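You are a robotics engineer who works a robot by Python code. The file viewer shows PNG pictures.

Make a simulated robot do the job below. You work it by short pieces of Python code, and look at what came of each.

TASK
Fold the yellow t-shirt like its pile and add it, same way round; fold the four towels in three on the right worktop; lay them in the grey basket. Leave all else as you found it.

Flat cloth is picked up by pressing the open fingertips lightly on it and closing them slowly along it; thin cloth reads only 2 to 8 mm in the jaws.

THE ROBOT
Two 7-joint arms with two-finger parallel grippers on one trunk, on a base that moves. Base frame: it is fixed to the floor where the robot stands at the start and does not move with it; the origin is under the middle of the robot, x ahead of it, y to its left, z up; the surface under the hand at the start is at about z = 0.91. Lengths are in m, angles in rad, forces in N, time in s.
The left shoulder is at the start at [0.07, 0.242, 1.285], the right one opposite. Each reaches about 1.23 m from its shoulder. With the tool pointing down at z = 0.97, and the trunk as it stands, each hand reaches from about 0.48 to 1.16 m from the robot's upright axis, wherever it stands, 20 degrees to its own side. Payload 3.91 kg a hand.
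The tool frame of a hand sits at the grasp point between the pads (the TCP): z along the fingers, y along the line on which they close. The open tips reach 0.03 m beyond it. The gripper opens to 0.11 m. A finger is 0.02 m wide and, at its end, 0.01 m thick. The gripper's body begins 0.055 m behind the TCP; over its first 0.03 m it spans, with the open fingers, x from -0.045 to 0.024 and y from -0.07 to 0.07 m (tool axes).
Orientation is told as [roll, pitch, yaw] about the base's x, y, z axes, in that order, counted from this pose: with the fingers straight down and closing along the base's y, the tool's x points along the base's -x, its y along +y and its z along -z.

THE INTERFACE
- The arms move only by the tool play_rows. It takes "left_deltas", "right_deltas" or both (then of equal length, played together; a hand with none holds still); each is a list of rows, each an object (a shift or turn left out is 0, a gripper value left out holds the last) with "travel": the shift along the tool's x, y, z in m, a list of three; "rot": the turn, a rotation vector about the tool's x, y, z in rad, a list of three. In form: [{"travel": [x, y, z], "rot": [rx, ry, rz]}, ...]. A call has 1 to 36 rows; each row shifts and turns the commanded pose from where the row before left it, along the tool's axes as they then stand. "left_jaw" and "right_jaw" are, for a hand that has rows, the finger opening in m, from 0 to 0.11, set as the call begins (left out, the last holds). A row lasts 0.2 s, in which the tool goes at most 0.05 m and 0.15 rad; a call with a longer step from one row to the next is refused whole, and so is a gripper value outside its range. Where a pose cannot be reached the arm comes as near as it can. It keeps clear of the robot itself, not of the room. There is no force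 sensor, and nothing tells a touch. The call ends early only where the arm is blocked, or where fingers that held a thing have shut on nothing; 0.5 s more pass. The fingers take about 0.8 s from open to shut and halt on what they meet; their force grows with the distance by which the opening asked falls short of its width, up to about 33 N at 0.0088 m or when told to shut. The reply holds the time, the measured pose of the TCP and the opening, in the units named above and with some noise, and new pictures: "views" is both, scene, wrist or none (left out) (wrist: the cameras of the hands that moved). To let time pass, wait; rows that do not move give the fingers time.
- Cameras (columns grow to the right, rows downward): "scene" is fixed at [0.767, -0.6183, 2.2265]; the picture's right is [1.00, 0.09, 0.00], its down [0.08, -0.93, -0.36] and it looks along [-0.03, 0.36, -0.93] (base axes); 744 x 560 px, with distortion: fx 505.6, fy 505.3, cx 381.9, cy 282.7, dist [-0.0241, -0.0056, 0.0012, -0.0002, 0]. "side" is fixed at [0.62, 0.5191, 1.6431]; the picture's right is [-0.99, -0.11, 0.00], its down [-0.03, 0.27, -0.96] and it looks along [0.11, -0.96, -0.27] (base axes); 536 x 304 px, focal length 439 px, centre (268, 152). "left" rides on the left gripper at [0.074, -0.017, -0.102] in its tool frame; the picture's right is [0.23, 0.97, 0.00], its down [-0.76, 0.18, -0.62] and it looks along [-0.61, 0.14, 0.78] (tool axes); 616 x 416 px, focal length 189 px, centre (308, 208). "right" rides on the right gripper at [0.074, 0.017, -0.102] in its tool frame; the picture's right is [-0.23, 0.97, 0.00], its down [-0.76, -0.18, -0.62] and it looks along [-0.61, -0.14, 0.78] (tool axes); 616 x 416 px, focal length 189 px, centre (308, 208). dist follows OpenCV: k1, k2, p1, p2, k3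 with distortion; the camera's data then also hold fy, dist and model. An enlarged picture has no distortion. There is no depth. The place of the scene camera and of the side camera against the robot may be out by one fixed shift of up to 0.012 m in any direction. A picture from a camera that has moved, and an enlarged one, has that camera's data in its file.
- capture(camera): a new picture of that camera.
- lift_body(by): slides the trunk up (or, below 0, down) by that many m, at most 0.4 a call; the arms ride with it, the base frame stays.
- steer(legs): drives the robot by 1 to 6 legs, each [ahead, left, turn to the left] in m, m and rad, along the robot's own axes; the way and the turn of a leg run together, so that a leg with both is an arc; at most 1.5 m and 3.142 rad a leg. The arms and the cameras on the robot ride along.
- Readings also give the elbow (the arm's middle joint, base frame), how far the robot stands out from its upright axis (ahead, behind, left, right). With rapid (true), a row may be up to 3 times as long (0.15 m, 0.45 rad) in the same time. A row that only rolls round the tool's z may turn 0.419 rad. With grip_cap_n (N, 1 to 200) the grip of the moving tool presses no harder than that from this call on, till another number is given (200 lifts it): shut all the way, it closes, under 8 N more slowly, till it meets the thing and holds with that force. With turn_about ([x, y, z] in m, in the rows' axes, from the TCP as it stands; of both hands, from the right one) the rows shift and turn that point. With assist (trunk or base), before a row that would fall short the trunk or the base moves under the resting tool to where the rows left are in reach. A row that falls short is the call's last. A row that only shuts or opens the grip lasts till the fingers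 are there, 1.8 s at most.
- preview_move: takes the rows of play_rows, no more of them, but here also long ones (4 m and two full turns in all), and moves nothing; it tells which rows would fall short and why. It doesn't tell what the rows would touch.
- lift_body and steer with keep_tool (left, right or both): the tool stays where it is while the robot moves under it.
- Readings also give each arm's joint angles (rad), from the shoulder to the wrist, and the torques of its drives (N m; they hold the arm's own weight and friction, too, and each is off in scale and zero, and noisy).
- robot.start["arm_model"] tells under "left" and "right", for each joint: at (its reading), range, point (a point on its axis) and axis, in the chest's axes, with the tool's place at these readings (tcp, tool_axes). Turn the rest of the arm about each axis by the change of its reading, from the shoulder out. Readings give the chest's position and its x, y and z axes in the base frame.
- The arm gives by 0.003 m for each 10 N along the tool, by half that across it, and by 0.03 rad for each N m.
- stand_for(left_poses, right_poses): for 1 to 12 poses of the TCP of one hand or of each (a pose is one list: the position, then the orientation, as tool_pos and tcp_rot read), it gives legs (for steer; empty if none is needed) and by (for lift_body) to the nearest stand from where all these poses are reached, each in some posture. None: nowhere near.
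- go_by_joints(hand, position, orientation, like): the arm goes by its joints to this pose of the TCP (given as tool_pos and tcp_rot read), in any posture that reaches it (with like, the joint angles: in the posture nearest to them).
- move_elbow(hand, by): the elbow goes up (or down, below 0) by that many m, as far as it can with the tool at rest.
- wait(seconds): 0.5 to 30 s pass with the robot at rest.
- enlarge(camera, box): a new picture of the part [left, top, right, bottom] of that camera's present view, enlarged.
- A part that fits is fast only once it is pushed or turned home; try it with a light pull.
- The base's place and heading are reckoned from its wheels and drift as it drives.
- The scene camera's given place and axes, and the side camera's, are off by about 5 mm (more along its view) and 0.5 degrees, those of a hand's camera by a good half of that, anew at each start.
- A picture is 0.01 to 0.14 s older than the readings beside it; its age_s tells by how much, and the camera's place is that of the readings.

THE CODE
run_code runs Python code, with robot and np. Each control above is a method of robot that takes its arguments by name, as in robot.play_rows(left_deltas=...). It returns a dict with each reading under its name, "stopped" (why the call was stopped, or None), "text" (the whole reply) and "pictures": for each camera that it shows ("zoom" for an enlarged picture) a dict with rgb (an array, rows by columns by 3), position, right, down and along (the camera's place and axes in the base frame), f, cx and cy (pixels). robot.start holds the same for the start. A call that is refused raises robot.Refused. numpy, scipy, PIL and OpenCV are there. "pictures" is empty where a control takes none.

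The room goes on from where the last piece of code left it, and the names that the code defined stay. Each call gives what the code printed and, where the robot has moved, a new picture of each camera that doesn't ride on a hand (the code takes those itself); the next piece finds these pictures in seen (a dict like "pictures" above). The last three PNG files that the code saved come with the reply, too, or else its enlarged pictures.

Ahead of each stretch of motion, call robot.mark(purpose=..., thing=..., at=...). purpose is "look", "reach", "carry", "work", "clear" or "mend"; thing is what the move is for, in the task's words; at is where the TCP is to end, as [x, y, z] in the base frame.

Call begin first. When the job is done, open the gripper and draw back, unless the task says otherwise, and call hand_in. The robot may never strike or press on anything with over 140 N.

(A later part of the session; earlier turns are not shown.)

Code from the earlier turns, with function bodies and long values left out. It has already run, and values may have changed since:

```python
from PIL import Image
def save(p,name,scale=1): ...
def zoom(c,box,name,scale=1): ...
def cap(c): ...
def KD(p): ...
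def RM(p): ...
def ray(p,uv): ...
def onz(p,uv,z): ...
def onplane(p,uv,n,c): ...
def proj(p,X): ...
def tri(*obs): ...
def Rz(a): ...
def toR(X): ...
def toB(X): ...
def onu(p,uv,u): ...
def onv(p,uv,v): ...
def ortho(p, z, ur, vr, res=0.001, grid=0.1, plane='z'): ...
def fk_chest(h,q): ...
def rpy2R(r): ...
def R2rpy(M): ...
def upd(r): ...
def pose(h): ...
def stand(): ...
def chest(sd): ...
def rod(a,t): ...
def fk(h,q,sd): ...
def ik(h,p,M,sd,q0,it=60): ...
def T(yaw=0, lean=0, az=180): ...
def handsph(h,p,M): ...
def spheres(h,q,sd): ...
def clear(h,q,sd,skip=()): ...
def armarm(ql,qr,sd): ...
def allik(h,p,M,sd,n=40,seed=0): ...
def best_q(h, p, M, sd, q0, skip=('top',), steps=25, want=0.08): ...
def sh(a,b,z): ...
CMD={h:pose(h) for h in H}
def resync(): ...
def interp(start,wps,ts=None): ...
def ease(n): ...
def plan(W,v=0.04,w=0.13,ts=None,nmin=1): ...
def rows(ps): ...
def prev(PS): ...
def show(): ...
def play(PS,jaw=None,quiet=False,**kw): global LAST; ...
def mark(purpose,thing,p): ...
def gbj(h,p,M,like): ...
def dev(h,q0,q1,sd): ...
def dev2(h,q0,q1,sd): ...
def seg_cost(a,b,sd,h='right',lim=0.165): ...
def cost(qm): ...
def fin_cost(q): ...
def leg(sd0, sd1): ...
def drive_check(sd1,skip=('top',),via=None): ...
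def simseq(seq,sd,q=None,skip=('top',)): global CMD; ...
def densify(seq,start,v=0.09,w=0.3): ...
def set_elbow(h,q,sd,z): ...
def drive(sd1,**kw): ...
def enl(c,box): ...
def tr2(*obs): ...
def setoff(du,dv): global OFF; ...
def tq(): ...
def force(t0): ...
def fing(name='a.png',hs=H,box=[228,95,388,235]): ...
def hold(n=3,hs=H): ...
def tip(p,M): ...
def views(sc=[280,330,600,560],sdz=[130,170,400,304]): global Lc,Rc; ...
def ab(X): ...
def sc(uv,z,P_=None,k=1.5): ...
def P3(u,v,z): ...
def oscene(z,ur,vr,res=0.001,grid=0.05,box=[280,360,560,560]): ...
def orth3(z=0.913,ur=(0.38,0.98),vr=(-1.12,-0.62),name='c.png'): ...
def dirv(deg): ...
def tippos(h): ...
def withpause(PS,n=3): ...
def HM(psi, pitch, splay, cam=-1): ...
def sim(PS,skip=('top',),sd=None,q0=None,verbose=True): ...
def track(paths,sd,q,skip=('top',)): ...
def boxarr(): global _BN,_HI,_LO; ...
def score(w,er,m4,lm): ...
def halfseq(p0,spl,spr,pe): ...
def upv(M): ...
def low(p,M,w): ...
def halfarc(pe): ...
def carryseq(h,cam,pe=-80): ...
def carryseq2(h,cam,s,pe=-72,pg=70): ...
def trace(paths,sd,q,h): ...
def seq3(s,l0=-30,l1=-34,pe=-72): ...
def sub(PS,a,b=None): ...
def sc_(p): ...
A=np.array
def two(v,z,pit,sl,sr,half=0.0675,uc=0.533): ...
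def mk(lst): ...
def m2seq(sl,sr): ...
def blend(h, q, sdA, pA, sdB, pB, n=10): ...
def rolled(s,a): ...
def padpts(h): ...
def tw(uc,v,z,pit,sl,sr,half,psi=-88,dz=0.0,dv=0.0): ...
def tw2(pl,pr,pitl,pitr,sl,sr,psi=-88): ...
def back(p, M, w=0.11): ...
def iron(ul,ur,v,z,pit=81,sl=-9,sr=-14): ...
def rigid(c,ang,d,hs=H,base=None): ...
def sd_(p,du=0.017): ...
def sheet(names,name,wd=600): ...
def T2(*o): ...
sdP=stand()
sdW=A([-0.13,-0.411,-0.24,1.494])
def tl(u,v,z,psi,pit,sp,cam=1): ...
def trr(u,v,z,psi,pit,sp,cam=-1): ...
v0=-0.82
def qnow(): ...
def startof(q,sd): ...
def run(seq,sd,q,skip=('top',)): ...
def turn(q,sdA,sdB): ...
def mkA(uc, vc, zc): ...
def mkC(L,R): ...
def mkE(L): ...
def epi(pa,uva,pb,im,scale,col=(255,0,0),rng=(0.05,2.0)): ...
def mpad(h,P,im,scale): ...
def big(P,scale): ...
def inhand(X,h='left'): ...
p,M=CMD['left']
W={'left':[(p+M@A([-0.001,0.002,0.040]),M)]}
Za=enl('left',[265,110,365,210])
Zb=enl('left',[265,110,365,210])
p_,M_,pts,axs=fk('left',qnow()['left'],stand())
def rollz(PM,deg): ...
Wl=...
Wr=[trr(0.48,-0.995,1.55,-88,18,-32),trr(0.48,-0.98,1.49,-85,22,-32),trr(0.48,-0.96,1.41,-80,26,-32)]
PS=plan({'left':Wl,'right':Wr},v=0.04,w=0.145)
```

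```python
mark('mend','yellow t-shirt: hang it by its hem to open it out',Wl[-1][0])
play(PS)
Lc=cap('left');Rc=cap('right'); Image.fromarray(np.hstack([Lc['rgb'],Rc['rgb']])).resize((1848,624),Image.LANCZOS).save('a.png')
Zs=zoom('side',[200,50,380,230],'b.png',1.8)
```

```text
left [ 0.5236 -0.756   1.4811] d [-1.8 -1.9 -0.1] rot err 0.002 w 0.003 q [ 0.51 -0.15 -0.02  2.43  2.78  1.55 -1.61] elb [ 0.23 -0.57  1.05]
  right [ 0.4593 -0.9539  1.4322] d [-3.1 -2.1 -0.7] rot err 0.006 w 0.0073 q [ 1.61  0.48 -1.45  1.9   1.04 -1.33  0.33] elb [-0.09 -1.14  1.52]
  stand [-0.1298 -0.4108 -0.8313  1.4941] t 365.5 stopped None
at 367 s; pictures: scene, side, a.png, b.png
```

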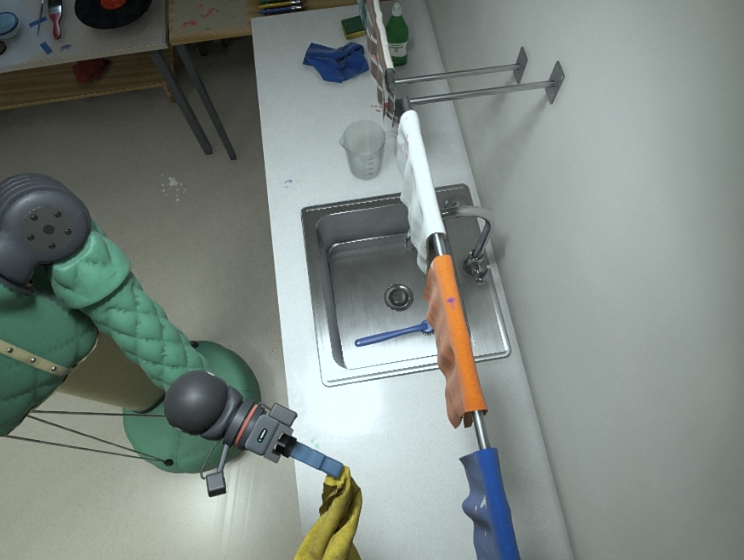

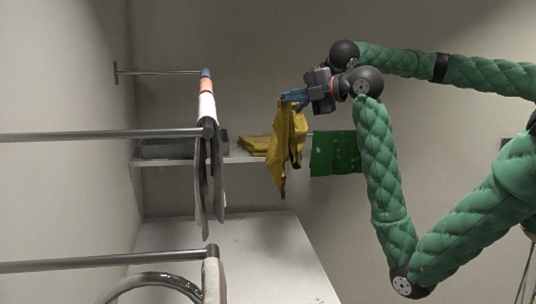

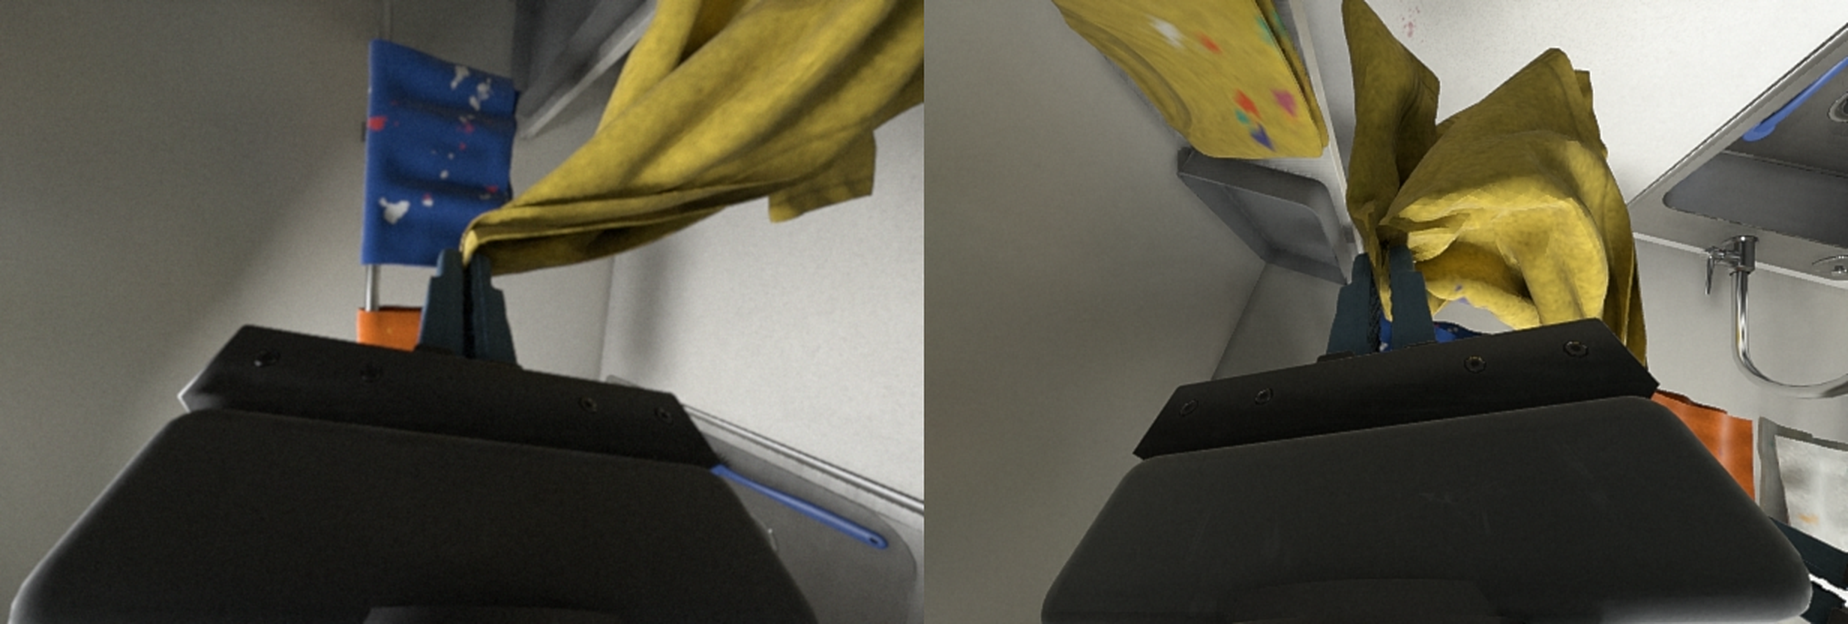

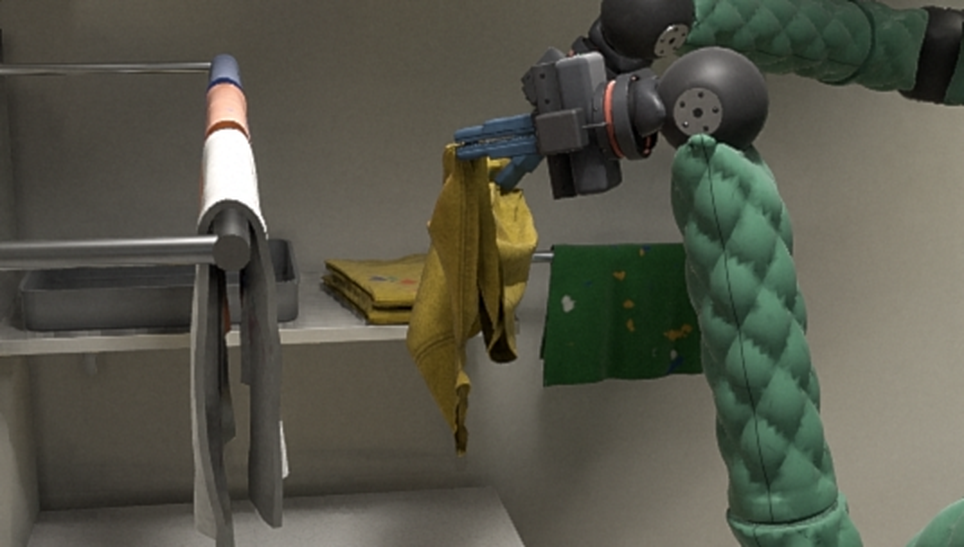

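```python
Wr=[trr(0.485,-0.93,1.33,-70,42,-28),trr(0.49,-0.88,1.25,-50,62,-20)]
PS=plan({'right':Wr},v=0.04,w=0.14); q=sim(PS)
print([round(float(np.linalg.norm(tippos('left')-b[0]-0.03*b[1][:,2])),3) for b in PS['right']])
# postures for the lay with elbows down
for sd in (sdW,A([-0.13,-0.411,-0.35,1.494]),A([-0.13,-0.411,-0.24,1.42])):
  print(sd)
  for nm,P in (('spread',tw(0.38,v0,1.36,60,10,-10,0.15,0)),('mid',tw(0.6,v0,1.05,35,10,-10,0.15,0)),('end',tw(0.80,v0,0.925,10,10,-10,0.15,0))):
    out=[]
    for ze in (0.9,1.15,1.3):
        qq,e=ik('right',*P['right'],sd,[0.7,0,0,1.3,0,-1.4,-1.5]); qq=set_elbow('right',qq,sd,ze)
        c=clear('right',qq,sd,('top',)); k=min(c,key=c.get); print('  ',nm,ze,'%.3f'%e,qq.round(2),fk('right',qq,sd)[2][3].round(2),k,round(c[k],3))
```

```text
sim right n 7 err 0.000 [ 1.51  0.4  -1.8   2.04  0.25 -1.26  0.26] elb [-0.04 -1.13  1.45] (0.47, 'q4', 7) [('wallR', (0.147, 0)), ('grail', (0.192, 7)), ('pile', (0.204, 5))]
 arms 0.035
[0.213, 0.213, 0.218, 0.226, 0.234, 0.244, 0.254, 0.258]
[-0.13  -0.411 -0.24   1.494]
   spread 0.9 0.000 [ 0.36  0.22  0.58  2.38  0.91 -1.9  -1.81] [ 0.06 -0.85  1.01] pile 0.193
   spread 1.15 0.000 [ 0.36  0.22  0.58  2.38  0.91 -1.9  -1.81] [ 0.06 -0.85  1.01] pile 0.193
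   spread 1.3 0.000 [ 0.36  0.22  0.58  2.38  0.91 -1.9  -1.81] [ 0.06 -0.85  1.01] pile 0.193
   mid 0.9 0.000 [ 0.36  0.11  0.27  1.74  0.46 -1.64 -2.01] [ 0.09 -0.78  1.  ] shelf 0.033
   mid 1.15 0.000 [ 0.42  0.79 -0.43  1.74  0.96 -1.14 -1.45] [-0.01 -1.07  1.15] pile 0.032
   mid 1.3 0.000 [ 0.8   1.05 -1.06  1.74  1.13 -0.82 -1.23] [ 0.   -1.16  1.3 ] pile 0.022
   end 0.9 0.000 [ 0.87  0.13  0.02  0.7   0.3  -1.47 -1.95] [ 0.29 -0.83  1.18] shelf 0.064
   end 1.15 0.000 [ 0.87  0.13  0.02  0.7   0.3  -1.47 -1.95] [ 0.29 -0.83  1.18] shelf 0.064
   end 1.3 0.000 [ 0.87  0.13  0.02  0.7   0.3  -1.47 -1.95] [ 0.29 -0.83  1.18] shelf 0.064
[-0.13  -0.411 -0.35   1.494]
   spread 0.9 0.000 [ 0.41  0.16  0.43  2.34  0.86 -1.88 -1.82] [ 0.05 -0.84  1.02] pile 0.193
   spread 1.15 0.000 [ 0.41  0.16  0.43  2.34  0.86 -1.88 -1.82] [ 0.05 -0.84  1.02] pile 0.193
   spread 1.3 0.000 [ 0.41  0.16  0.43  2.34  0.86 -1.88 -1.82] [ 0.05 -0.84  1.02] pile 0.193
   mid 0.9 0.000 [ 0.42  0.04  0.17  1.68  0.42 -1.62 -2.03] [ 0.09 -0.78  1.01] shelf 0.033
   mid 1.15 0.000 [ 0.56  0.7  -0.59  1.68  0.96 -1.15 -1.46] [-0.02 -1.06  1.15] pile 0.033
   mid 1.3 0.000 [ 0.96  0.92 -1.22  1.68  1.15 -0.82 -1.24] [ 0.   -1.15  1.3 ] pile 0.023
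   end 0.9 0.000 [ 0.99  0.03 -0.05  0.49  0.28 -1.37 -1.97] [ 0.3  -0.84  1.22] shelf 0.064
   end 1.15 0.000 [ 0.99  0.03 -0.05  0.49  0.28 -1.37 -1.97] [ 0.3  -0.84  1.22] shelf 0.064
   end 1.3 0.000 [ 0.99  0.03 -0.05  0.49  0.28 -1.37 -1.97] [ 0.3  -0.84  1.22] shelf 0.064
[-0.13  -0.411 -0.24   1.42 ]
   spread 0.9 0.000 [ 0.47  0.35  0.52  2.37  0.99 -1.95 -1.63] [ 0.09 -0.92  0.99] pile 0.193
   spread 1.15 0.000 [ 0.05  1.02  0.41  2.37  1.26 -1.23 -1.3 ] [-0.18 -1.13  1.15] grail 0.161
   spread 1.3 0.000 [-0.37  1.31  0.63  2.37  1.31 -0.89 -1.19] [-0.25 -1.17  1.3 ] wallR 0.12
   mid 0.9 0.000 [ 0.44  0.11  0.28  1.8   0.44 -1.77 -1.98] [ 0.12 -0.79  0.95] shelf 0.033
   mid 1.15 0.000 [ 0.57  0.92 -0.57  1.8   1.06 -1.14 -1.34] [-0.01 -1.12  1.15] pile 0.027
   mid 1.3 0.000 [ 1.07  1.12 -1.29  1.8   1.22 -0.82 -1.16] [ 0.01 -1.18  1.3 ] pile 0.018
   end 0.9 0.000 [ 0.87  0.13  0.02  0.85  0.29 -1.61 -1.91] [ 0.29 -0.84  1.1 ] shelf 0.064
   end 1.15 0.000 [ 0.87  0.13  0.02  0.85  0.29 -1.61 -1.91] [ 0.29 -0.84  1.1 ] shelf 0.064
   end 1.3 0.000 [ 0.87  0.13  0.02  0.85  0.29 -1.61 -1.91] [ 0.29 -0.84  1.1 ] shelf 0.064
at 367 s; pictures: none, as the robot has not moved
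```

```python
Wr=[trr(0.485,-0.94,1.34,-72,38,-29),trr(0.49,-0.905,1.27,-60,52,-25)]
PS=plan({'right':Wr},v=0.04,w=0.14); sim(PS)
mark('mend','yellow t-shirt: let it drop open from the left hand',Wr[-1][0])
play(PS,quiet=True)
play(hold(1,['right']),jaw=0.05,grip_cap_n=200,quiet=True)
Wr=[trr(0.445,-0.915,1.27,-52,60,-22),trr(0.39,-0.93,1.22,-35,78,-15)]
PS=plan({'right':Wr},v=0.04,w=0.14); sim(PS); play(PS)
Lc=cap('left');Rc=cap('right'); Image.fromarray(np.hstack([Lc['rgb'],Rc['rgb']])).resize((1848,624),Image.LANCZOS).save('a.png')
Zs=zoom('side',[200,80,380,290],'b.png',1.8)
```

```text
sim right n 6 err 0.000 [ 1.52  0.42 -1.71  2.01  0.46 -1.26  0.27] elb [-0.05 -1.13  1.46] (0.5, 'q4', 6) [('wallR', (0.147, 0)), ('pile', (0.197, 5)), ('grail', (0.199, 6))]
 arms 0.041
 sim right n 5 err 0.000 [ 1.42  0.66 -1.9   2.19 -0.28 -1.07  0.25] elb [-0.18 -1.16  1.41] (0.32, 'q4', 4) [('wallR', (0.129, 4)), ('pile', (0.198, 0)), ('grail', (0.2, 0))]
 arms 0.081
  left [ 0.524  -0.7555  1.4811] d [-1.4 -1.5 -0.1] rot err 0.002 w 0.003 q [ 0.51 -0.15 -0.02  2.43  2.78  1.55 -1.61] elb [ 0.23 -0.57  1.05]
  right [ 0.3595 -0.9222  1.2262] d [-2.9 -2.1  0.2] rot err 0.008 w 0.0501 q [ 1.41  0.66 -1.89  2.19 -0.26 -1.08  0.24] elb [-0.19 -1.16  1.41]
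  stand [-0.1298 -0.4108 -0.8313  1.4941] t 371.6 stopped None
at 373 s; pictures: scene, side, a.png, b.png
```

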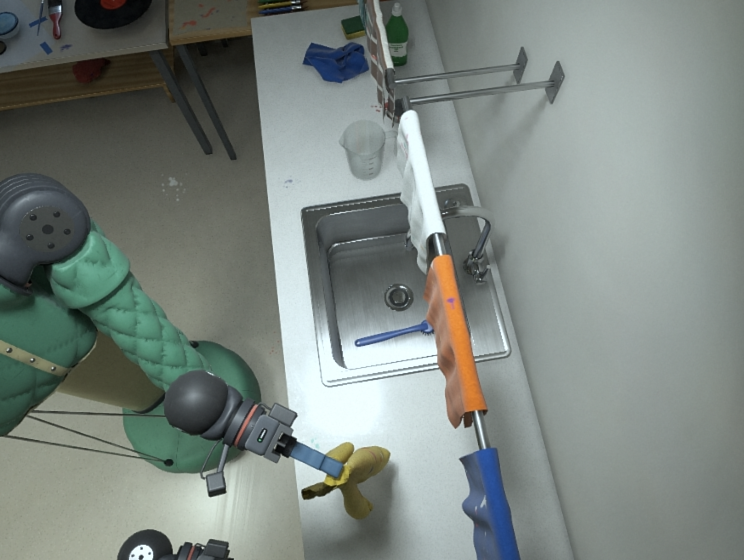

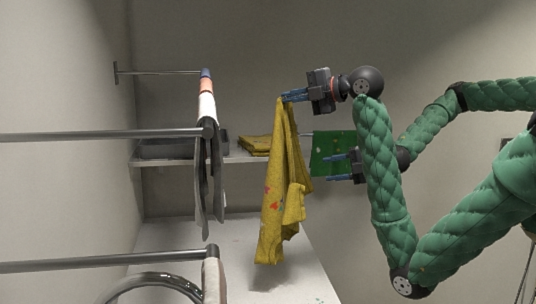

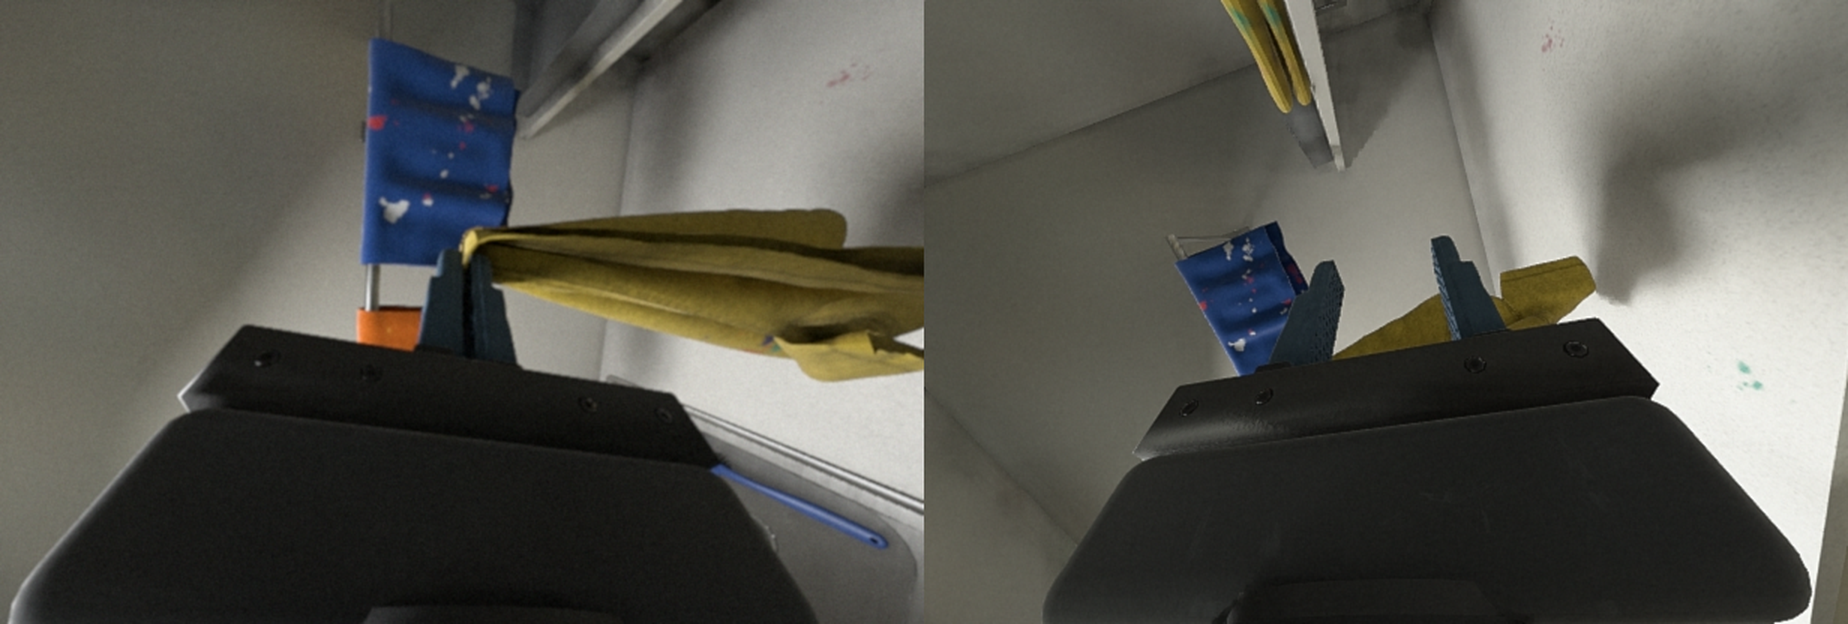

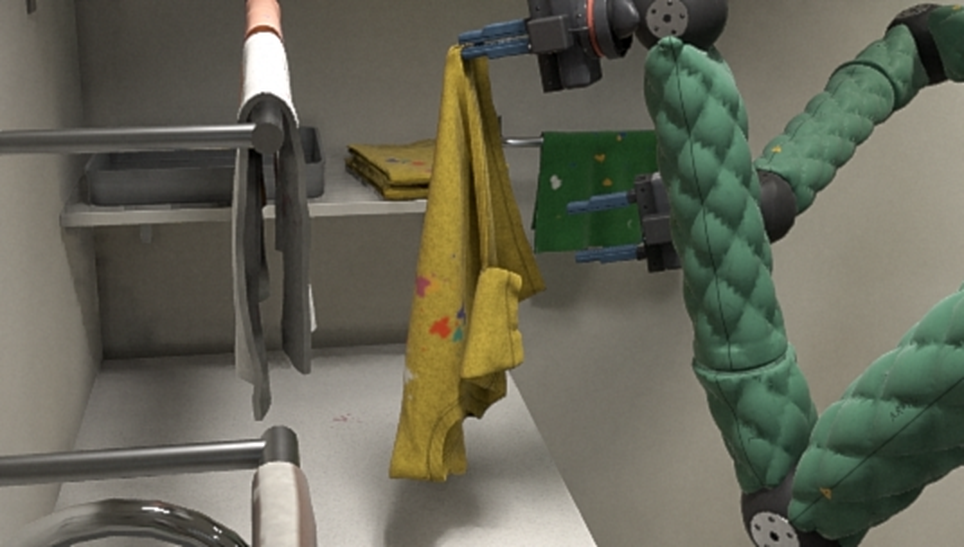

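```python
Zs=zoom('side',[270,150,330,230],'a.png',1.8); Sz=sd_(Zs)
Zc=zoom('scene',[285,425,405,535],'b.png',1.5); Sc=sc_(Zc)
Zl=zoom('left',[470,130,616,270],'c.png',1.6)
```

```text
at 376 s; pictures: a.png, b.png, c.png
```

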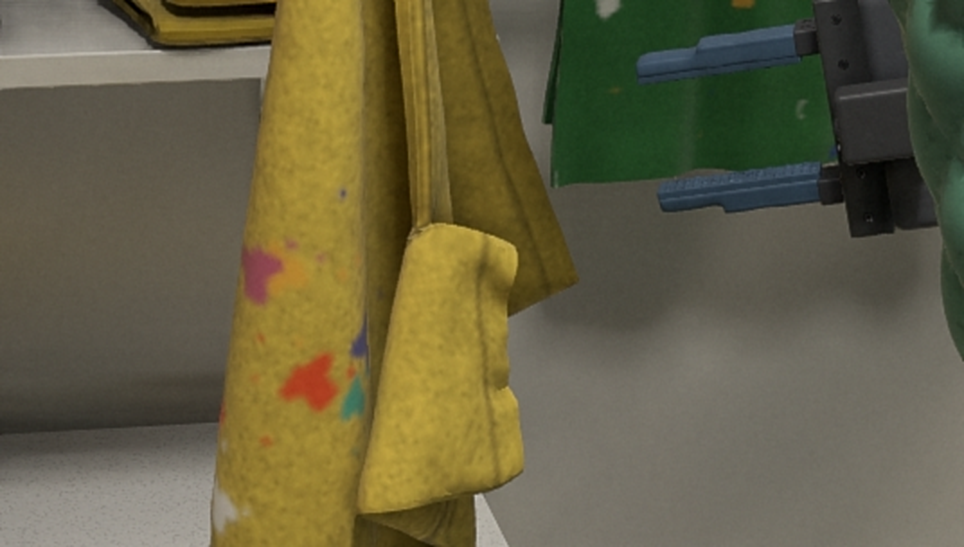

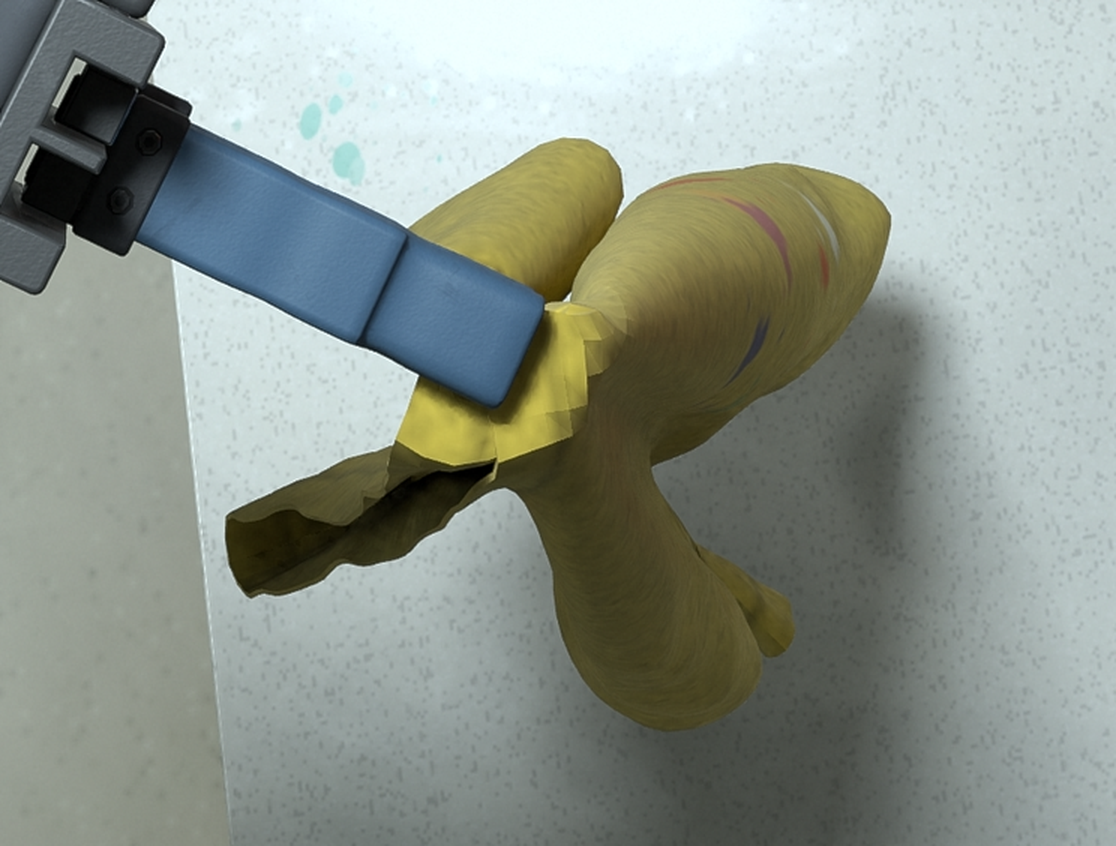

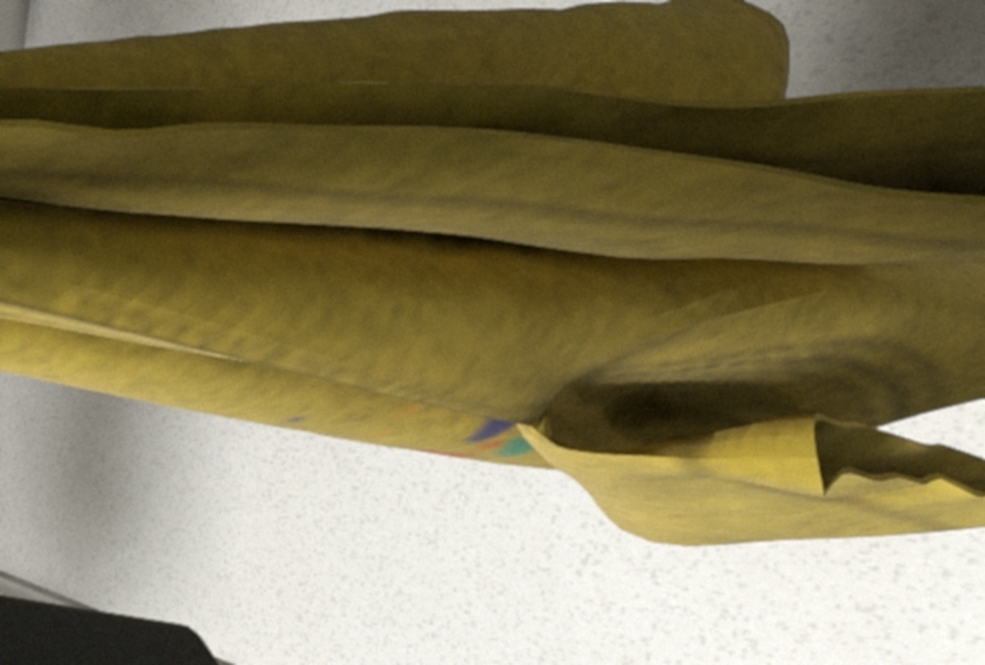

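```python
print(T2((Sz,(578/1.8,282/1.8)),(Sc,(238/1.5,560/1.5))))
print(T2((Sz,(578/1.8,282/1.8)),(Sc,(250/1.5,596/1.5))))
print(T2((Sz,(578/1.8,282/1.8)),(Sc,(227/1.5,517/1.5))))
Xc,_=tr2((Sz,(578/1.8,282/1.8)),(Sc,(238/1.5,560/1.5)))
for uv in ((227,517),(250,596),(350,545),(430,500)): print(uv,toR(onz(Sc,A(uv)/1.5,Xc[2])).round(3))
def RG(roll,psi=22,pit=80): return HM(psi,pit,0,-1)@Rz(np.radians(roll))
for roll,cam in ((-90,1),(90,-1)):
  Mg=RG(roll); f=Mg[:,2]
  for sd in (sdW,A([-0.13,-0.411,-0.35,1.494])):
    for sl,psl in ((0,0),(-12,0),(0,20)):
      q=turn(qnow(),sdP,sd)
      seq=[('E0',{'right':[tip(Xc-0.04*f,Mg)]}),('E',{'right':[tip(Xc+0.025*f,Mg)]}),
       ('F',{'right':[tip(P3(0.43,-0.90,1.25),HM(10,70,-8,-1)@Rz(np.radians(roll*1.5 if cam>0 else roll/2))),trr(0.40,-0.95,1.36,0,62,-15,cam)],'left':[tl(0.50,-0.72,1.46,-15,76,0,-1),tl(0.40,-0.65,1.36,psl,66,sl,-1)]}),
       ('G',{'right':[trr(0.45,-0.95,1.22,0,55,-12,cam),trr(0.60,-0.95,1.04,0,38,-12,cam),trr(0.80,-0.95,0.925,0,15,-12,cam)],
             'left':[tl(0.45,-0.65,1.22,psl,55,sl,-1),tl(0.60,-0.65,1.04,psl,38,sl,-1),tl(0.80,-0.65,0.925,psl,15,sl,-1)]})]
      r=run(seq,sd,q); print(roll,sd[2],sl,psl,q['left'].round(2),r[:4],r[4]['left'].round(2),r[4]['right'].round(2))
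```

```text
(array([ 0.449, -0.815,  1.193]), array([0.0029, 0.0029]))
(array([ 0.449, -0.823,  1.19 ]), array([0.0011, 0.0011]))
(array([ 0.45 , -0.805,  1.197]), array([0.0047, 0.0047]))
(227, 517) [ 0.444 -0.804  1.193]
(250, 596) [ 0.448 -0.823  1.193]
(350, 545) [ 0.474 -0.816  1.193]
(430, 500) [ 0.495 -0.809  1.193]
-90 -0.24 0 0 [ 0.53 -0.38 -0.55  2.09  2.82  1.39 -1.45] ((0.04, 'r pile 23'), 0.23, 1.05, (-0.13, 'l q2 9')) [ 0.64 -0.3  -0.06  1.05  2.82  1.48 -1.13] [-1.11  2.54  0.34  1.58 -0.66  0.27 -1.65]
-90 -0.24 -12 0 [ 0.53 -0.38 -0.55  2.09  2.82  1.39 -1.45] ((0.04, 'r pile 23'), 0.23, 0.93, (-0.13, 'l q2 9')) [ 0.7  -0.29 -0.16  0.93  2.71  1.55 -1.02] [-1.11  2.54  0.34  1.58 -0.66  0.27 -1.66]
-90 -0.24 0 20 [ 0.53 -0.38 -0.55  2.09  2.82  1.39 -1.45] ((0.04, 'r pile 23'), 0.23, 0.99, (-0.13, 'l q2 13')) [ 0.67 -0.31 -0.07  0.99  2.76  1.51 -0.76] [-1.11  2.54  0.34  1.58 -0.66  0.27 -1.66]
-90 -0.35 0 0 [ 0.51 -0.38 -0.44  2.16  2.79  1.4  -1.53] ((0.016, 'r pile 20'), 0.073, 0.66, (-0.13, 'l q2 11')) [ 0.6  -0.24  0.03  1.16  2.82  1.52 -1.16] [ 1.42  0.25 -2.29  0.66 -0.7   0.78 -1.85]
-90 -0.35 -12 0 [ 0.51 -0.38 -0.44  2.16  2.79  1.4  -1.53] ((0.016, 'r pile 20'), 0.073, 0.66, (-0.13, 'l q2 12')) [ 0.65 -0.25 -0.03  1.05  2.65  1.58 -1.07] [ 1.42  0.25 -2.29  0.66 -0.7   0.78 -1.85]
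-90 -0.35 0 20 [ 0.51 -0.38 -0.44  2.16  2.79  1.4  -1.53] ((0.016, 'r pile 20'), 0.073, 0.66, (-0.13, 'l q2 13')) [ 0.63 -0.26  0.05  1.11  2.71  1.55 -0.81] [ 1.42  0.25 -2.29  0.66 -0.7   0.78 -1.85]
90 -0.24 0 0 [ 0.53 -0.38 -0.55  2.09  2.82  1.39 -1.45] ((0.014, 'r pile 19'), 0.0, 0.81, (-0.13, 'l q2 8')) [ 0.64 -0.3  -0.06  1.05  2.82  1.48 -1.13] [ 1.39  0.47 -2.08  0.81  2.15 -0.77 -1.71]
90 -0.24 -12 0 [ 0.53 -0.38 -0.55  2.09  2.82  1.39 -1.45] ((0.014, 'r pile 19'), 0.0, 0.81, (-0.13, 'l q2 8')) [ 0.7  -0.29 -0.16  0.93  2.71  1.55 -1.02] [ 1.39  0.47 -2.08  0.81  2.15 -0.77 -1.71]
90 -0.24 0 20 [ 0.53 -0.38 -0.55  2.09  2.82  1.39 -1.45] ((0.014, 'r pile 19'), 0.0, 0.81, (-0.13, 'l q2 12')) [ 0.67 -0.31 -0.07  0.99  2.76  1.51 -0.76] [ 1.39  0.47 -2.08  0.81  2.15 -0.77 -1.71]
90 -0.35 0 0 [ 0.51 -0.38 -0.44  2.16  2.79  1.4  -1.53] ((0.019, 'r shelf 17'), 0.0, 0.66, (-0.13, 'l q2 10')) [ 0.6  -0.24  0.03  1.16  2.82  1.52 -1.16] [ 1.35  0.29 -2.05  0.66  2.18 -0.84 -1.78]
90 -0.35 -12 0 [ 0.51 -0.38 -0.44  2.16  2.79  1.4  -1.53] ((0.019, 'r shelf 17'), 0.0, 0.66, (-0.13, 'l q2 11')) [ 0.65 -0.25 -0.03  1.05  2.65  1.58 -1.07] [ 1.35  0.29 -2.05  0.66  2.18 -0.84 -1.78]
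90 -0.35 0 20 [ 0.51 -0.38 -0.44  2.16  2.79  1.4  -1.53] ((0.019, 'r shelf 17'), 0.0, 0.66, (-0.13, 'l q2 12')) [ 0.63 -0.26  0.05  1.11  2.71  1.55 -0.81] [ 1.35  0.29 -2.05  0.66  2.18 -0.84 -1.78]
at 376 s; pictures: none, as the robot has not moved
```

```python
Xc=P3(0.447,-0.814,1.193)
def unflip(q):
    q=np.array(q); q[4]-=np.pi*np.sign(q[4]); q[5]*=-1; q[6]-=np.pi*np.sign(q[6]); return q
for roll,cam in ((-90,1),(90,-1)):
  for psi in (22,10):
   Mg=RG(roll,psi,85); f=Mg[:,2]
   for ze in (None,1.25,1.1):
      q=qnow()
      if ze: q['right']=set_elbow('right',q['right'],sdP,ze)
      q0r=q['right'].round(2)
      seq=[('E0',{'right':[tip(Xc-0.04*f,Mg)]}),('E',{'right':[tip(Xc+0.025*f,Mg)]})]
      r=run(seq,sdP,q); q=turn(r[4],sdP,sdW); q['left']=unflip(q['left'])
      seq=[('F',{'right':[tip(P3(0.42,-0.90,1.25),HM(10,85,-8,-1)@Rz(np.radians(roll*1.5 if cam>0 else roll/2))),trr(0.40,-0.95,1.36,0,75,-10,cam)],'left':[tl(0.50,-0.72,1.46,-15,80,0,-1),tl(0.40,-0.65,1.36,0,75,5,-1)]}),
       ('G',{'right':[trr(0.45,-0.95,1.22,0,62,-8,cam),trr(0.60,-0.95,1.04,0,40,-8,cam),trr(0.80,-0.95,0.925,0,15,-8,cam)],
             'left':[tl(0.45,-0.65,1.22,0,62,5,-1),tl(0.60,-0.65,1.04,0,40,5,-1),tl(0.80,-0.65,0.925,0,15,5,-1)]})]
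      r2=run(seq,sdW,q); print(roll,psi,ze,q0r,r[:4],r[4]['right'].round(2),'\n     ',r2[:4],r2[4]['left'].round(2),r2[4]['right'].round(2))
```

```text
-90 22 None [ 1.41  0.66 -1.89  2.19 -0.26 -1.08  0.24] ((0.13, 'r wallR 3'), 0.0, 1.95, (0.24, 'r q3 7')) [ 1.67  0.39 -2.28  1.95 -1.13 -0.66 -0.5 ] 
      ((0.04, 'r pile 15'), 0.235, 1.08, (-0.13, 'l q2 2')) [ 0.63 -0.25 -0.12  1.08 -0.17 -1.46  2.02] [-1.11  2.51  0.37  1.6  -0.95  0.28 -1.41]
-90 22 1.25 [ 0.97  0.69 -1.4   2.19 -0.21 -0.99 -0.18] ((0.139, 'r wallR 7'), 0.0, 1.95, (0.33, 'r q4 0')) [ 1.3   0.57 -1.82  1.95 -0.99 -0.31 -0.91] 
      ((0.04, 'r pile 15'), 0.235, 1.08, (-0.13, 'l q2 2')) [ 0.63 -0.25 -0.12  1.08 -0.17 -1.46  2.02] [-1.11  2.51  0.37  1.6  -0.95  0.28 -1.41]
-90 22 1.1 [ 0.56  0.54 -0.94  2.19 -0.1  -0.93 -0.66] ((0.154, 'arms 8'), 0.0, 1.95, (0.33, 'r q4 0')) [ 1.1   0.59 -1.58  1.95 -0.58 -0.18 -1.45] 
      ((0.041, 'r pile 15'), 0.235, 1.08, (-0.13, 'l q2 2')) [ 0.63 -0.25 -0.12  1.08 -0.17 -1.46  2.02] [-1.11  2.52  0.36  1.6  -0.93  0.27 -1.42]
-90 10 None [ 1.41  0.66 -1.89  2.19 -0.26 -1.08  0.24] ((0.131, 'r wallR 1'), 0.0, 2.01, (0.18, 'r q3 6')) [ 1.71  0.32 -2.34  2.01 -0.8  -0.89 -0.69] 
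      ((0.04, 'r pile 15'), 0.235, 1.08, (-0.13, 'l q2 2')) [ 0.63 -0.25 -0.12  1.08 -0.17 -1.46  2.02] [-1.11  2.51  0.37  1.6  -0.94  0.27 -1.41]
-90 10 1.25 [ 0.97  0.69 -1.4   2.19 -0.21 -0.99 -0.18] ((0.136, 'r wallR 6'), 0.0, 2.01, (0.33, 'r q4 0')) [ 1.35  0.52 -1.91  2.01 -0.7  -0.6  -1.14] 
      ((0.04, 'r pile 15'), 0.235, 1.08, (-0.13, 'l q2 2')) [ 0.63 -0.25 -0.12  1.08 -0.17 -1.46  2.02] [-1.11  2.52  0.37  1.6  -0.94  0.27 -1.41]
-90 10 1.1 [ 0.56  0.54 -0.94  2.19 -0.1  -0.93 -0.66] ((0.136, 'arms 6'), 0.0, 2.01, (0.33, 'r q4 0')) [ 1.06  0.57 -1.58  2.01 -0.46 -0.45 -1.59] 
      ((0.042, 'r pile 15'), 0.234, 1.08, (-0.13, 'l q2 2')) [ 0.63 -0.25 -0.12  1.08 -0.17 -1.46  2.02] [-1.11  2.53  0.36  1.6  -0.91  0.27 -1.43]
90 22 None [ 1.41  0.66 -1.89  2.19 -0.26 -1.08  0.24] ((0.13, 'r wallR 0'), 0.0, 1.95, (0.32, 'r q4 0')) [ 0.98  0.58 -1.45  1.95 -0.01 -0.14  1.05] 
      ((0.002, 'r pile 15'), 0.23, 1.08, (-0.13, 'l q2 2')) [ 0.63 -0.25 -0.12  1.08 -0.17 -1.46  2.02] [-1.12  2.52  0.38  1.59  2.2  -0.28 -1.41]
90 22 1.25 [ 0.97  0.69 -1.4   2.19 -0.21 -0.99 -0.18] ((0.151, 'arms 7'), 0.0, 1.95, (0.32, 'r q4 0')) [ 0.86  0.56 -1.3   1.95  0.59 -0.18  0.37] 
      ((0.006, 'r pile 15'), 0.223, 1.08, (-0.13, 'l q2 2')) [ 0.63 -0.25 -0.12  1.08 -0.17 -1.46  2.02] [-1.13  2.54  0.37  1.58 -0.9   0.28  1.7 ]
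90 22 1.1 [ 0.56  0.54 -0.94  2.19 -0.1  -0.93 -0.66] ((0.151, 'arms 7'), 0.0, 1.95, (0.32, 'r q4 0')) [ 0.56  0.43 -0.93  1.95  1.09 -0.43 -0.34] 
      ((0.001, 'r pile 15'), 0.23, 1.08, (-0.13, 'l q2 2')) [ 0.63 -0.25 -0.12  1.08 -0.17 -1.46  2.02] [-1.12  2.51  0.38  1.59  2.19 -0.28 -1.41]
90 10 None [ 1.41  0.66 -1.89  2.19 -0.26 -1.08  0.24] ((0.131, 'r wallR 0'), 0.0, 2.01, (0.32, 'r q4 0')) [ 0.9   0.56 -1.39  2.01 -0.23 -0.4   1.22] 
      ((-0.001, 'r pile 15'), 0.235, 1.08, (-0.13, 'l q2 2')) [ 0.63 -0.25 -0.12  1.08 -0.17 -1.46  2.02] [-1.11  2.52  0.37  1.6   2.21 -0.27 -1.42]
90 10 1.25 [ 0.97  0.69 -1.4   2.19 -0.21 -0.99 -0.18] ((0.134, 'arms 6'), 0.0, 2.01, (0.32, 'r q4 0')) [ 0.65  0.48 -1.1   2.01  0.23 -0.4   0.57] 
      ((0.002, 'r pile 15'), 0.23, 1.08, (-0.13, 'l q2 2')) [ 0.63 -0.25 -0.12  1.08 -0.17 -1.46  2.02] [-1.12  2.51  0.38  1.59  2.19 -0.28 -1.41]
90 10 1.1 [ 0.56  0.54 -0.94  2.19 -0.1  -0.93 -0.66] ((0.134, 'arms 6'), 0.0, 2.01, (0.32, 'r q4 0')) [ 0.38  0.29 -0.77  2.01  0.64 -0.55 -0.11] 
      ((0.001, 'r pile 15'), 0.233, 1.08, (-0.13, 'l q2 2')) [ 0.63 -0.25 -0.12  1.08 -0.17 -1.46  2.02] [-1.11  2.54  0.35  1.6  -0.89  0.27  1.7 ]
at 376 s; pictures: none, as the robot has not moved
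```

```python
for sd in (sdW,A([-0.13,-0.411,-0.33,1.494])):
 q1=turn(qnow(),sdP,sd); print('after turn',q1['right'].round(2),fk('right',q1['right'],sd)[2][3].round(2))
 for roll,cam in ((-90,1),(90,-1)):
  for psi in (15,):
   Mg=RG(roll,psi,85); f=Mg[:,2]
   for ze,ze2 in ((1.15,None),(1.03,None),(1.15,1.03)):
      q=qnow(); q['right']=set_elbow('right',q['right'],sdP,ze)
      seq=[('E0',{'right':[tip(Xc-0.04*f,Mg)]}),('E',{'right':[tip(Xc+0.025*f,Mg)]})]
      r=run(seq,sdP,q); q=turn(r[4],sdP,sd); q['left']=unflip(q['left']); qa=q['right'].round(2); ea=fk('right',q['right'],sd)[2][3].round(2)
      if ze2: q['right']=set_elbow('right',q['right'],sd,ze2)
      seq=[('F',{'right':[tip(P3(0.44,-0.90,1.25),HM(10,85,-8,-1)@Rz(np.radians(roll*1.5 if cam>0 else roll/2))),trr(0.42,-0.95,1.36,0,75,-10,cam)],'left':[tl(0.50,-0.72,1.46,-15,80,0,-1),tl(0.42,-0.65,1.36,0,75,5,-1)]}),
       ('G',{'right':[trr(0.47,-0.95,1.22,0,62,-8,cam),trr(0.60,-0.95,1.04,0,40,-8,cam),trr(0.80,-0.95,0.925,0,15,-8,cam)],
             'left':[tl(0.47,-0.65,1.22,0,62,5,-1),tl(0.60,-0.65,1.04,0,40,5,-1),tl(0.80,-0.65,0.925,0,15,5,-1)]})]
      r2=run(seq,sd,q); print(roll,ze,ze2,qa,ea,q['right'].round(2),'\n     ',r2[:4],r2[4]['right'].round(2))
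```

```text
after turn [ 1.36  1.4  -1.97  2.46 -0.42 -1.21  0.34] [-0.12 -1.2   1.45]
-90 1.15 None [ 0.93  1.28 -1.53  2.27 -0.84 -0.6  -1.15] [-0.08 -1.19  1.38] [ 0.93  1.28 -1.53  2.27 -0.84 -0.6  -1.15] 
      ((0.041, 'r pile 15'), 0.23, 1.08, (-0.13, 'l q2 2')) [-1.12  2.52  0.37  1.59 -0.93  0.28 -1.42]
-90 1.03 None [ 0.39  1.21 -0.91  2.27 -0.67 -0.47 -1.43] [-0.13 -1.17  1.3 ] [ 0.39  1.21 -0.91  2.27 -0.67 -0.47 -1.43] 
      ((0.041, 'r pile 15'), 0.23, 1.08, (-0.13, 'l q2 2')) [-1.12  2.52  0.37  1.59 -0.93  0.28 -1.42]
-90 1.15 1.03 [ 0.93  1.28 -1.53  2.27 -0.84 -0.6  -1.15] [-0.08 -1.19  1.38] [-0.1   0.77 -0.2   2.27  0.43 -0.38 -2.83] 
      ((0.042, 'r pile 15'), 0.23, 1.08, (-0.13, 'l q2 2')) [-1.12  2.53  0.36  1.59 -0.91  0.27 -1.43]
90 1.15 None [-0.1   0.77 -0.2   2.27  0.43 -0.38  0.31] [-0.2  -1.02  1.1 ] [-0.1   0.77 -0.2   2.27  0.43 -0.38  0.31] 
      ((-0.001, 'r pile 15'), 0.239, 1.08, (-0.13, 'l q2 2')) [-1.09  2.55  0.33  1.61 -0.87  0.26  1.69]
90 1.03 None [-0.14  0.42  0.02  2.27  0.85 -0.62 -0.32] [-0.2  -0.87  1.  ] [-0.14  0.42  0.02  2.27  0.85 -0.62 -0.32] 
      ((0.029, 'r shelf 10'), 0.0, 0.85, (-0.13, 'l q2 2')) [ 0.94  0.43 -0.87  0.85  1.04 -1.2  -1.61]
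90 1.15 1.03 [-0.1   0.77 -0.2   2.27  0.43 -0.38  0.31] [-0.2  -1.02  1.1 ] [-0.14  0.54 -0.05  2.27  0.76 -0.52 -0.16] 
      ((0.029, 'r shelf 10'), 0.0, 0.85, (-0.13, 'l q2 2')) [ 0.97  0.45 -0.96  0.85  1.11 -1.17 -1.6 ]
after turn [ 1.38  1.28 -1.95  2.43 -0.39 -1.21  0.32] [-0.12 -1.2   1.44]
-90 1.15 None [ 0.98  1.17 -1.55  2.23 -0.78 -0.56 -1.22] [-0.09 -1.19  1.36] [ 0.98  1.17 -1.55  2.23 -0.78 -0.56 -1.22] 
      ((0.032, 'r pile 12'), 0.076, 0.73, (-0.13, 'l q2 0')) [ 1.48  0.24 -2.46  0.73 -0.62  0.69 -1.8 ]
-90 1.03 None [ 0.53  1.11 -1.03  2.23 -0.56 -0.43 -1.56] [-0.14 -1.16  1.27] [ 0.53  1.11 -1.03  2.23 -0.56 -0.43 -1.56] 
      ((0.032, 'r pile 12'), 0.074, 0.73, (-0.13, 'l q2 0')) [ 1.48  0.25 -2.45  0.73 -0.64  0.69 -1.79]
-90 1.15 1.03 [ 0.98  1.17 -1.55  2.23 -0.78 -0.56 -1.22] [-0.09 -1.19  1.36] [ 0.05  0.76 -0.36  2.23  0.43 -0.39 -2.84] 
      ((0.032, 'r pile 12'), 0.076, 0.73, (-0.13, 'l q2 0')) [ 1.48  0.24 -2.46  0.73 -0.62  0.69 -1.8 ]
90 1.15 None [ 0.04  0.74 -0.35  2.23  0.46 -0.4   0.27] [-0.2  -1.02  1.09] [ 0.04  0.74 -0.35  2.23  0.46 -0.4   0.27] 
      ((0.029, 'r shelf 10'), 0.0, 0.73, (-0.13, 'l q2 0')) [ 1.08  0.35 -1.2   0.73  1.27 -1.09 -1.62]
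90 1.03 None [-0.05  0.39 -0.09  2.23  0.85 -0.65 -0.35] [-0.19 -0.86  0.99] [-0.05  0.39 -0.09  2.23  0.85 -0.65 -0.35] 
      ((0.029, 'r shelf 10'), 0.0, 0.73, (-0.13, 'l q2 0')) [ 0.98  0.29 -0.87  0.73  1.   -1.2  -1.68]
90 1.15 1.03 [ 0.04  0.74 -0.35  2.23  0.46 -0.4   0.27] [-0.2  -1.02  1.09] [-0.03  0.55 -0.2   2.23  0.73 -0.52 -0.12] 
      ((0.029, 'r shelf 10'), 0.0, 0.73, (-0.13, 'l q2 0')) [ 1.02  0.32 -1.    0.73  1.11 -1.16 -1.65]
at 376 s; pictures: none, as the robot has not moved
```

```python
q=qnow(); 
for ze in (1.3,1.2,1.1,1.03):
    qq=set_elbow('right',q['right'],sdP,ze); print(qq.round(2),fk('right',qq,sdP)[2][3].round(2),round(armarm(q['left'],qq,sdP),3))
mark('mend','yellow t-shirt: take its other hem corner',Xc)
r=upd(robot.move_elbow(hand='right',by=-0.38)); print(r['text'][:300]); show()
Mg=RG(90,15,85); f=Mg[:,2]
PS=plan({'right':[tip(Xc-0.035*f,Mg)]},v=0.04,w=0.145); sim(PS)
print([ (b[0]+0.03*b[1][:,2]).round(3).tolist() for b in PS['right'][::3]])
```

```text
[ 1.11  0.7  -1.56  2.19 -0.23 -1.01 -0.04] [-0.22 -1.14  1.3 ] 0.159
[ 0.83  0.66 -1.25  2.19 -0.18 -0.97 -0.32] [-0.25 -1.08  1.2 ] 0.159
[ 0.56  0.54 -0.94  2.19 -0.1  -0.93 -0.66] [-0.26 -1.    1.1 ] 0.159
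[ 0.37  0.39 -0.72  2.19 -0.02 -0.91 -0.96] [-0.25 -0.91  1.03] 0.159
time: 379.3
left_tool_pos: [0.695, -0.6011, 1.4813]
left_tcp_rot: [-1.36, -0.002, 1.246]
left_grip_width: 0.003
left_joint angles: [0.511, -0.15, -0.019, 2.421, 2.779, 1.543, -1.613]
left_joint torques: [46.94, -9.85, 2.61, 6.28, -0.24, -1.09, 0.74]
left_elbow: [0.367, -0.496, 1.047]
right_tool_pos:
  left [ 0.5237 -0.7551  1.4813] d [-1.7 -1.   0.1] rot err 0.002 w 0.003 q [ 0.51 -0.15 -0.02  2.42  2.78  1.54 -1.61] elb [ 0.23 -0.57  1.05]
  right [ 0.3593 -0.9218  1.226 ] d [-3.  -1.7 -0. ] rot err 0.006 w 0.0501 q [ 0.36  0.39 -0.71  2.18 -0.02 -0.9  -0.96] elb [-0.26 -0.9   1.03]
  stand [-0.1298 -0.4108 -0.8313  1.4945] t 379.3 stopped None
 sim right n 13 err 0.000 [ 0.22  0.23 -0.54  2.09  0.96 -0.74 -0.51] elb [-0.24 -0.81  0.98] (0.33, 'q4', 3) [('pile', (0.191, 8)), ('shelf', (0.193, 9)), ('top*', (0.223, 13))]
 arms 0.119
[[0.39, -0.93, 1.22], [0.395, -0.908, 1.213], [0.402, -0.88, 1.205], [0.407, -0.852, 1.2], [0.413, -0.827, 1.196]]
at 379 s; pictures: scene, side
```

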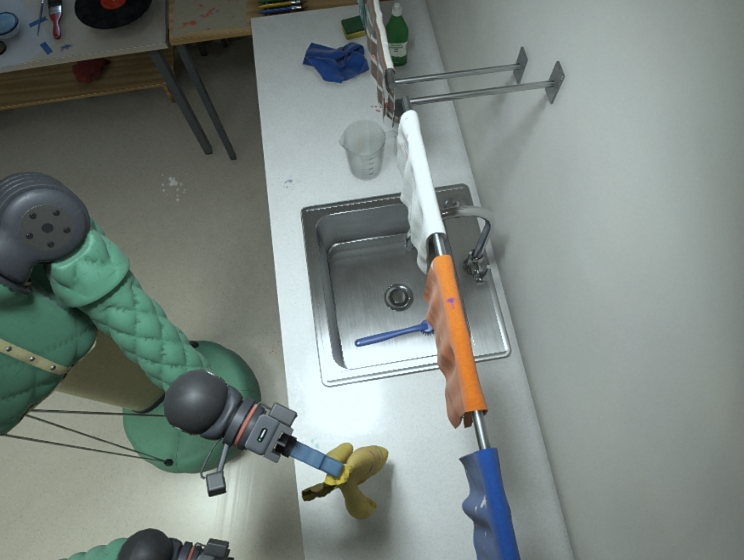

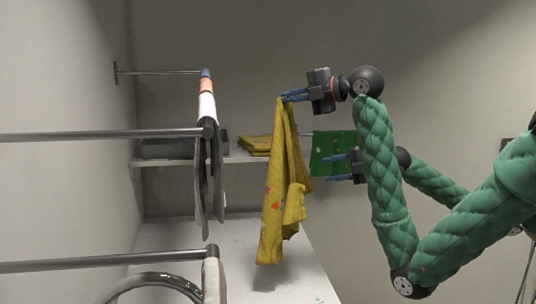

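```python
Xg=Xc+P3(0.002,0.002,0.006)
PS=plan({'right':[tip(Xg-0.03*f,Mg)]},v=0.04,w=0.145); play(PS)
Zs=enl('side',[270,150,330,230]); Sz=sd_(Zs); im=big(Sz,1.8); mpad('right',Sz,im,1.8); Image.fromarray(im).save('a.png')
Zc=enl('scene',[260,450,380,550]); Sc=sc_(Zc); im=big(Sc,1.5); mpad('right',Sc,im,1.5); Image.fromarray(im).save('b.png')
Zr=zoom('right',[200,60,420,240],'c.png',1.6)
```

```text
left [ 0.5243 -0.7552  1.481 ] d [-1.1 -1.2 -0.2] rot err 0.002 w 0.003 q [ 0.51 -0.15 -0.02  2.42  2.78  1.54 -1.61] elb [ 0.23 -0.57  1.05]
  right [ 0.3884 -0.8295  1.2042] d [-2.8 -2.  -0. ] rot err 0.005 w 0.0501 q [ 0.22  0.2  -0.53  2.08  0.94 -0.77 -0.5 ] elb [-0.23 -0.79  0.98]
  stand [-0.1298 -0.4108 -0.8313  1.4939] t 382.2 stopped None
at 382 s; pictures: scene, side, a.png, b.png, c.png
```

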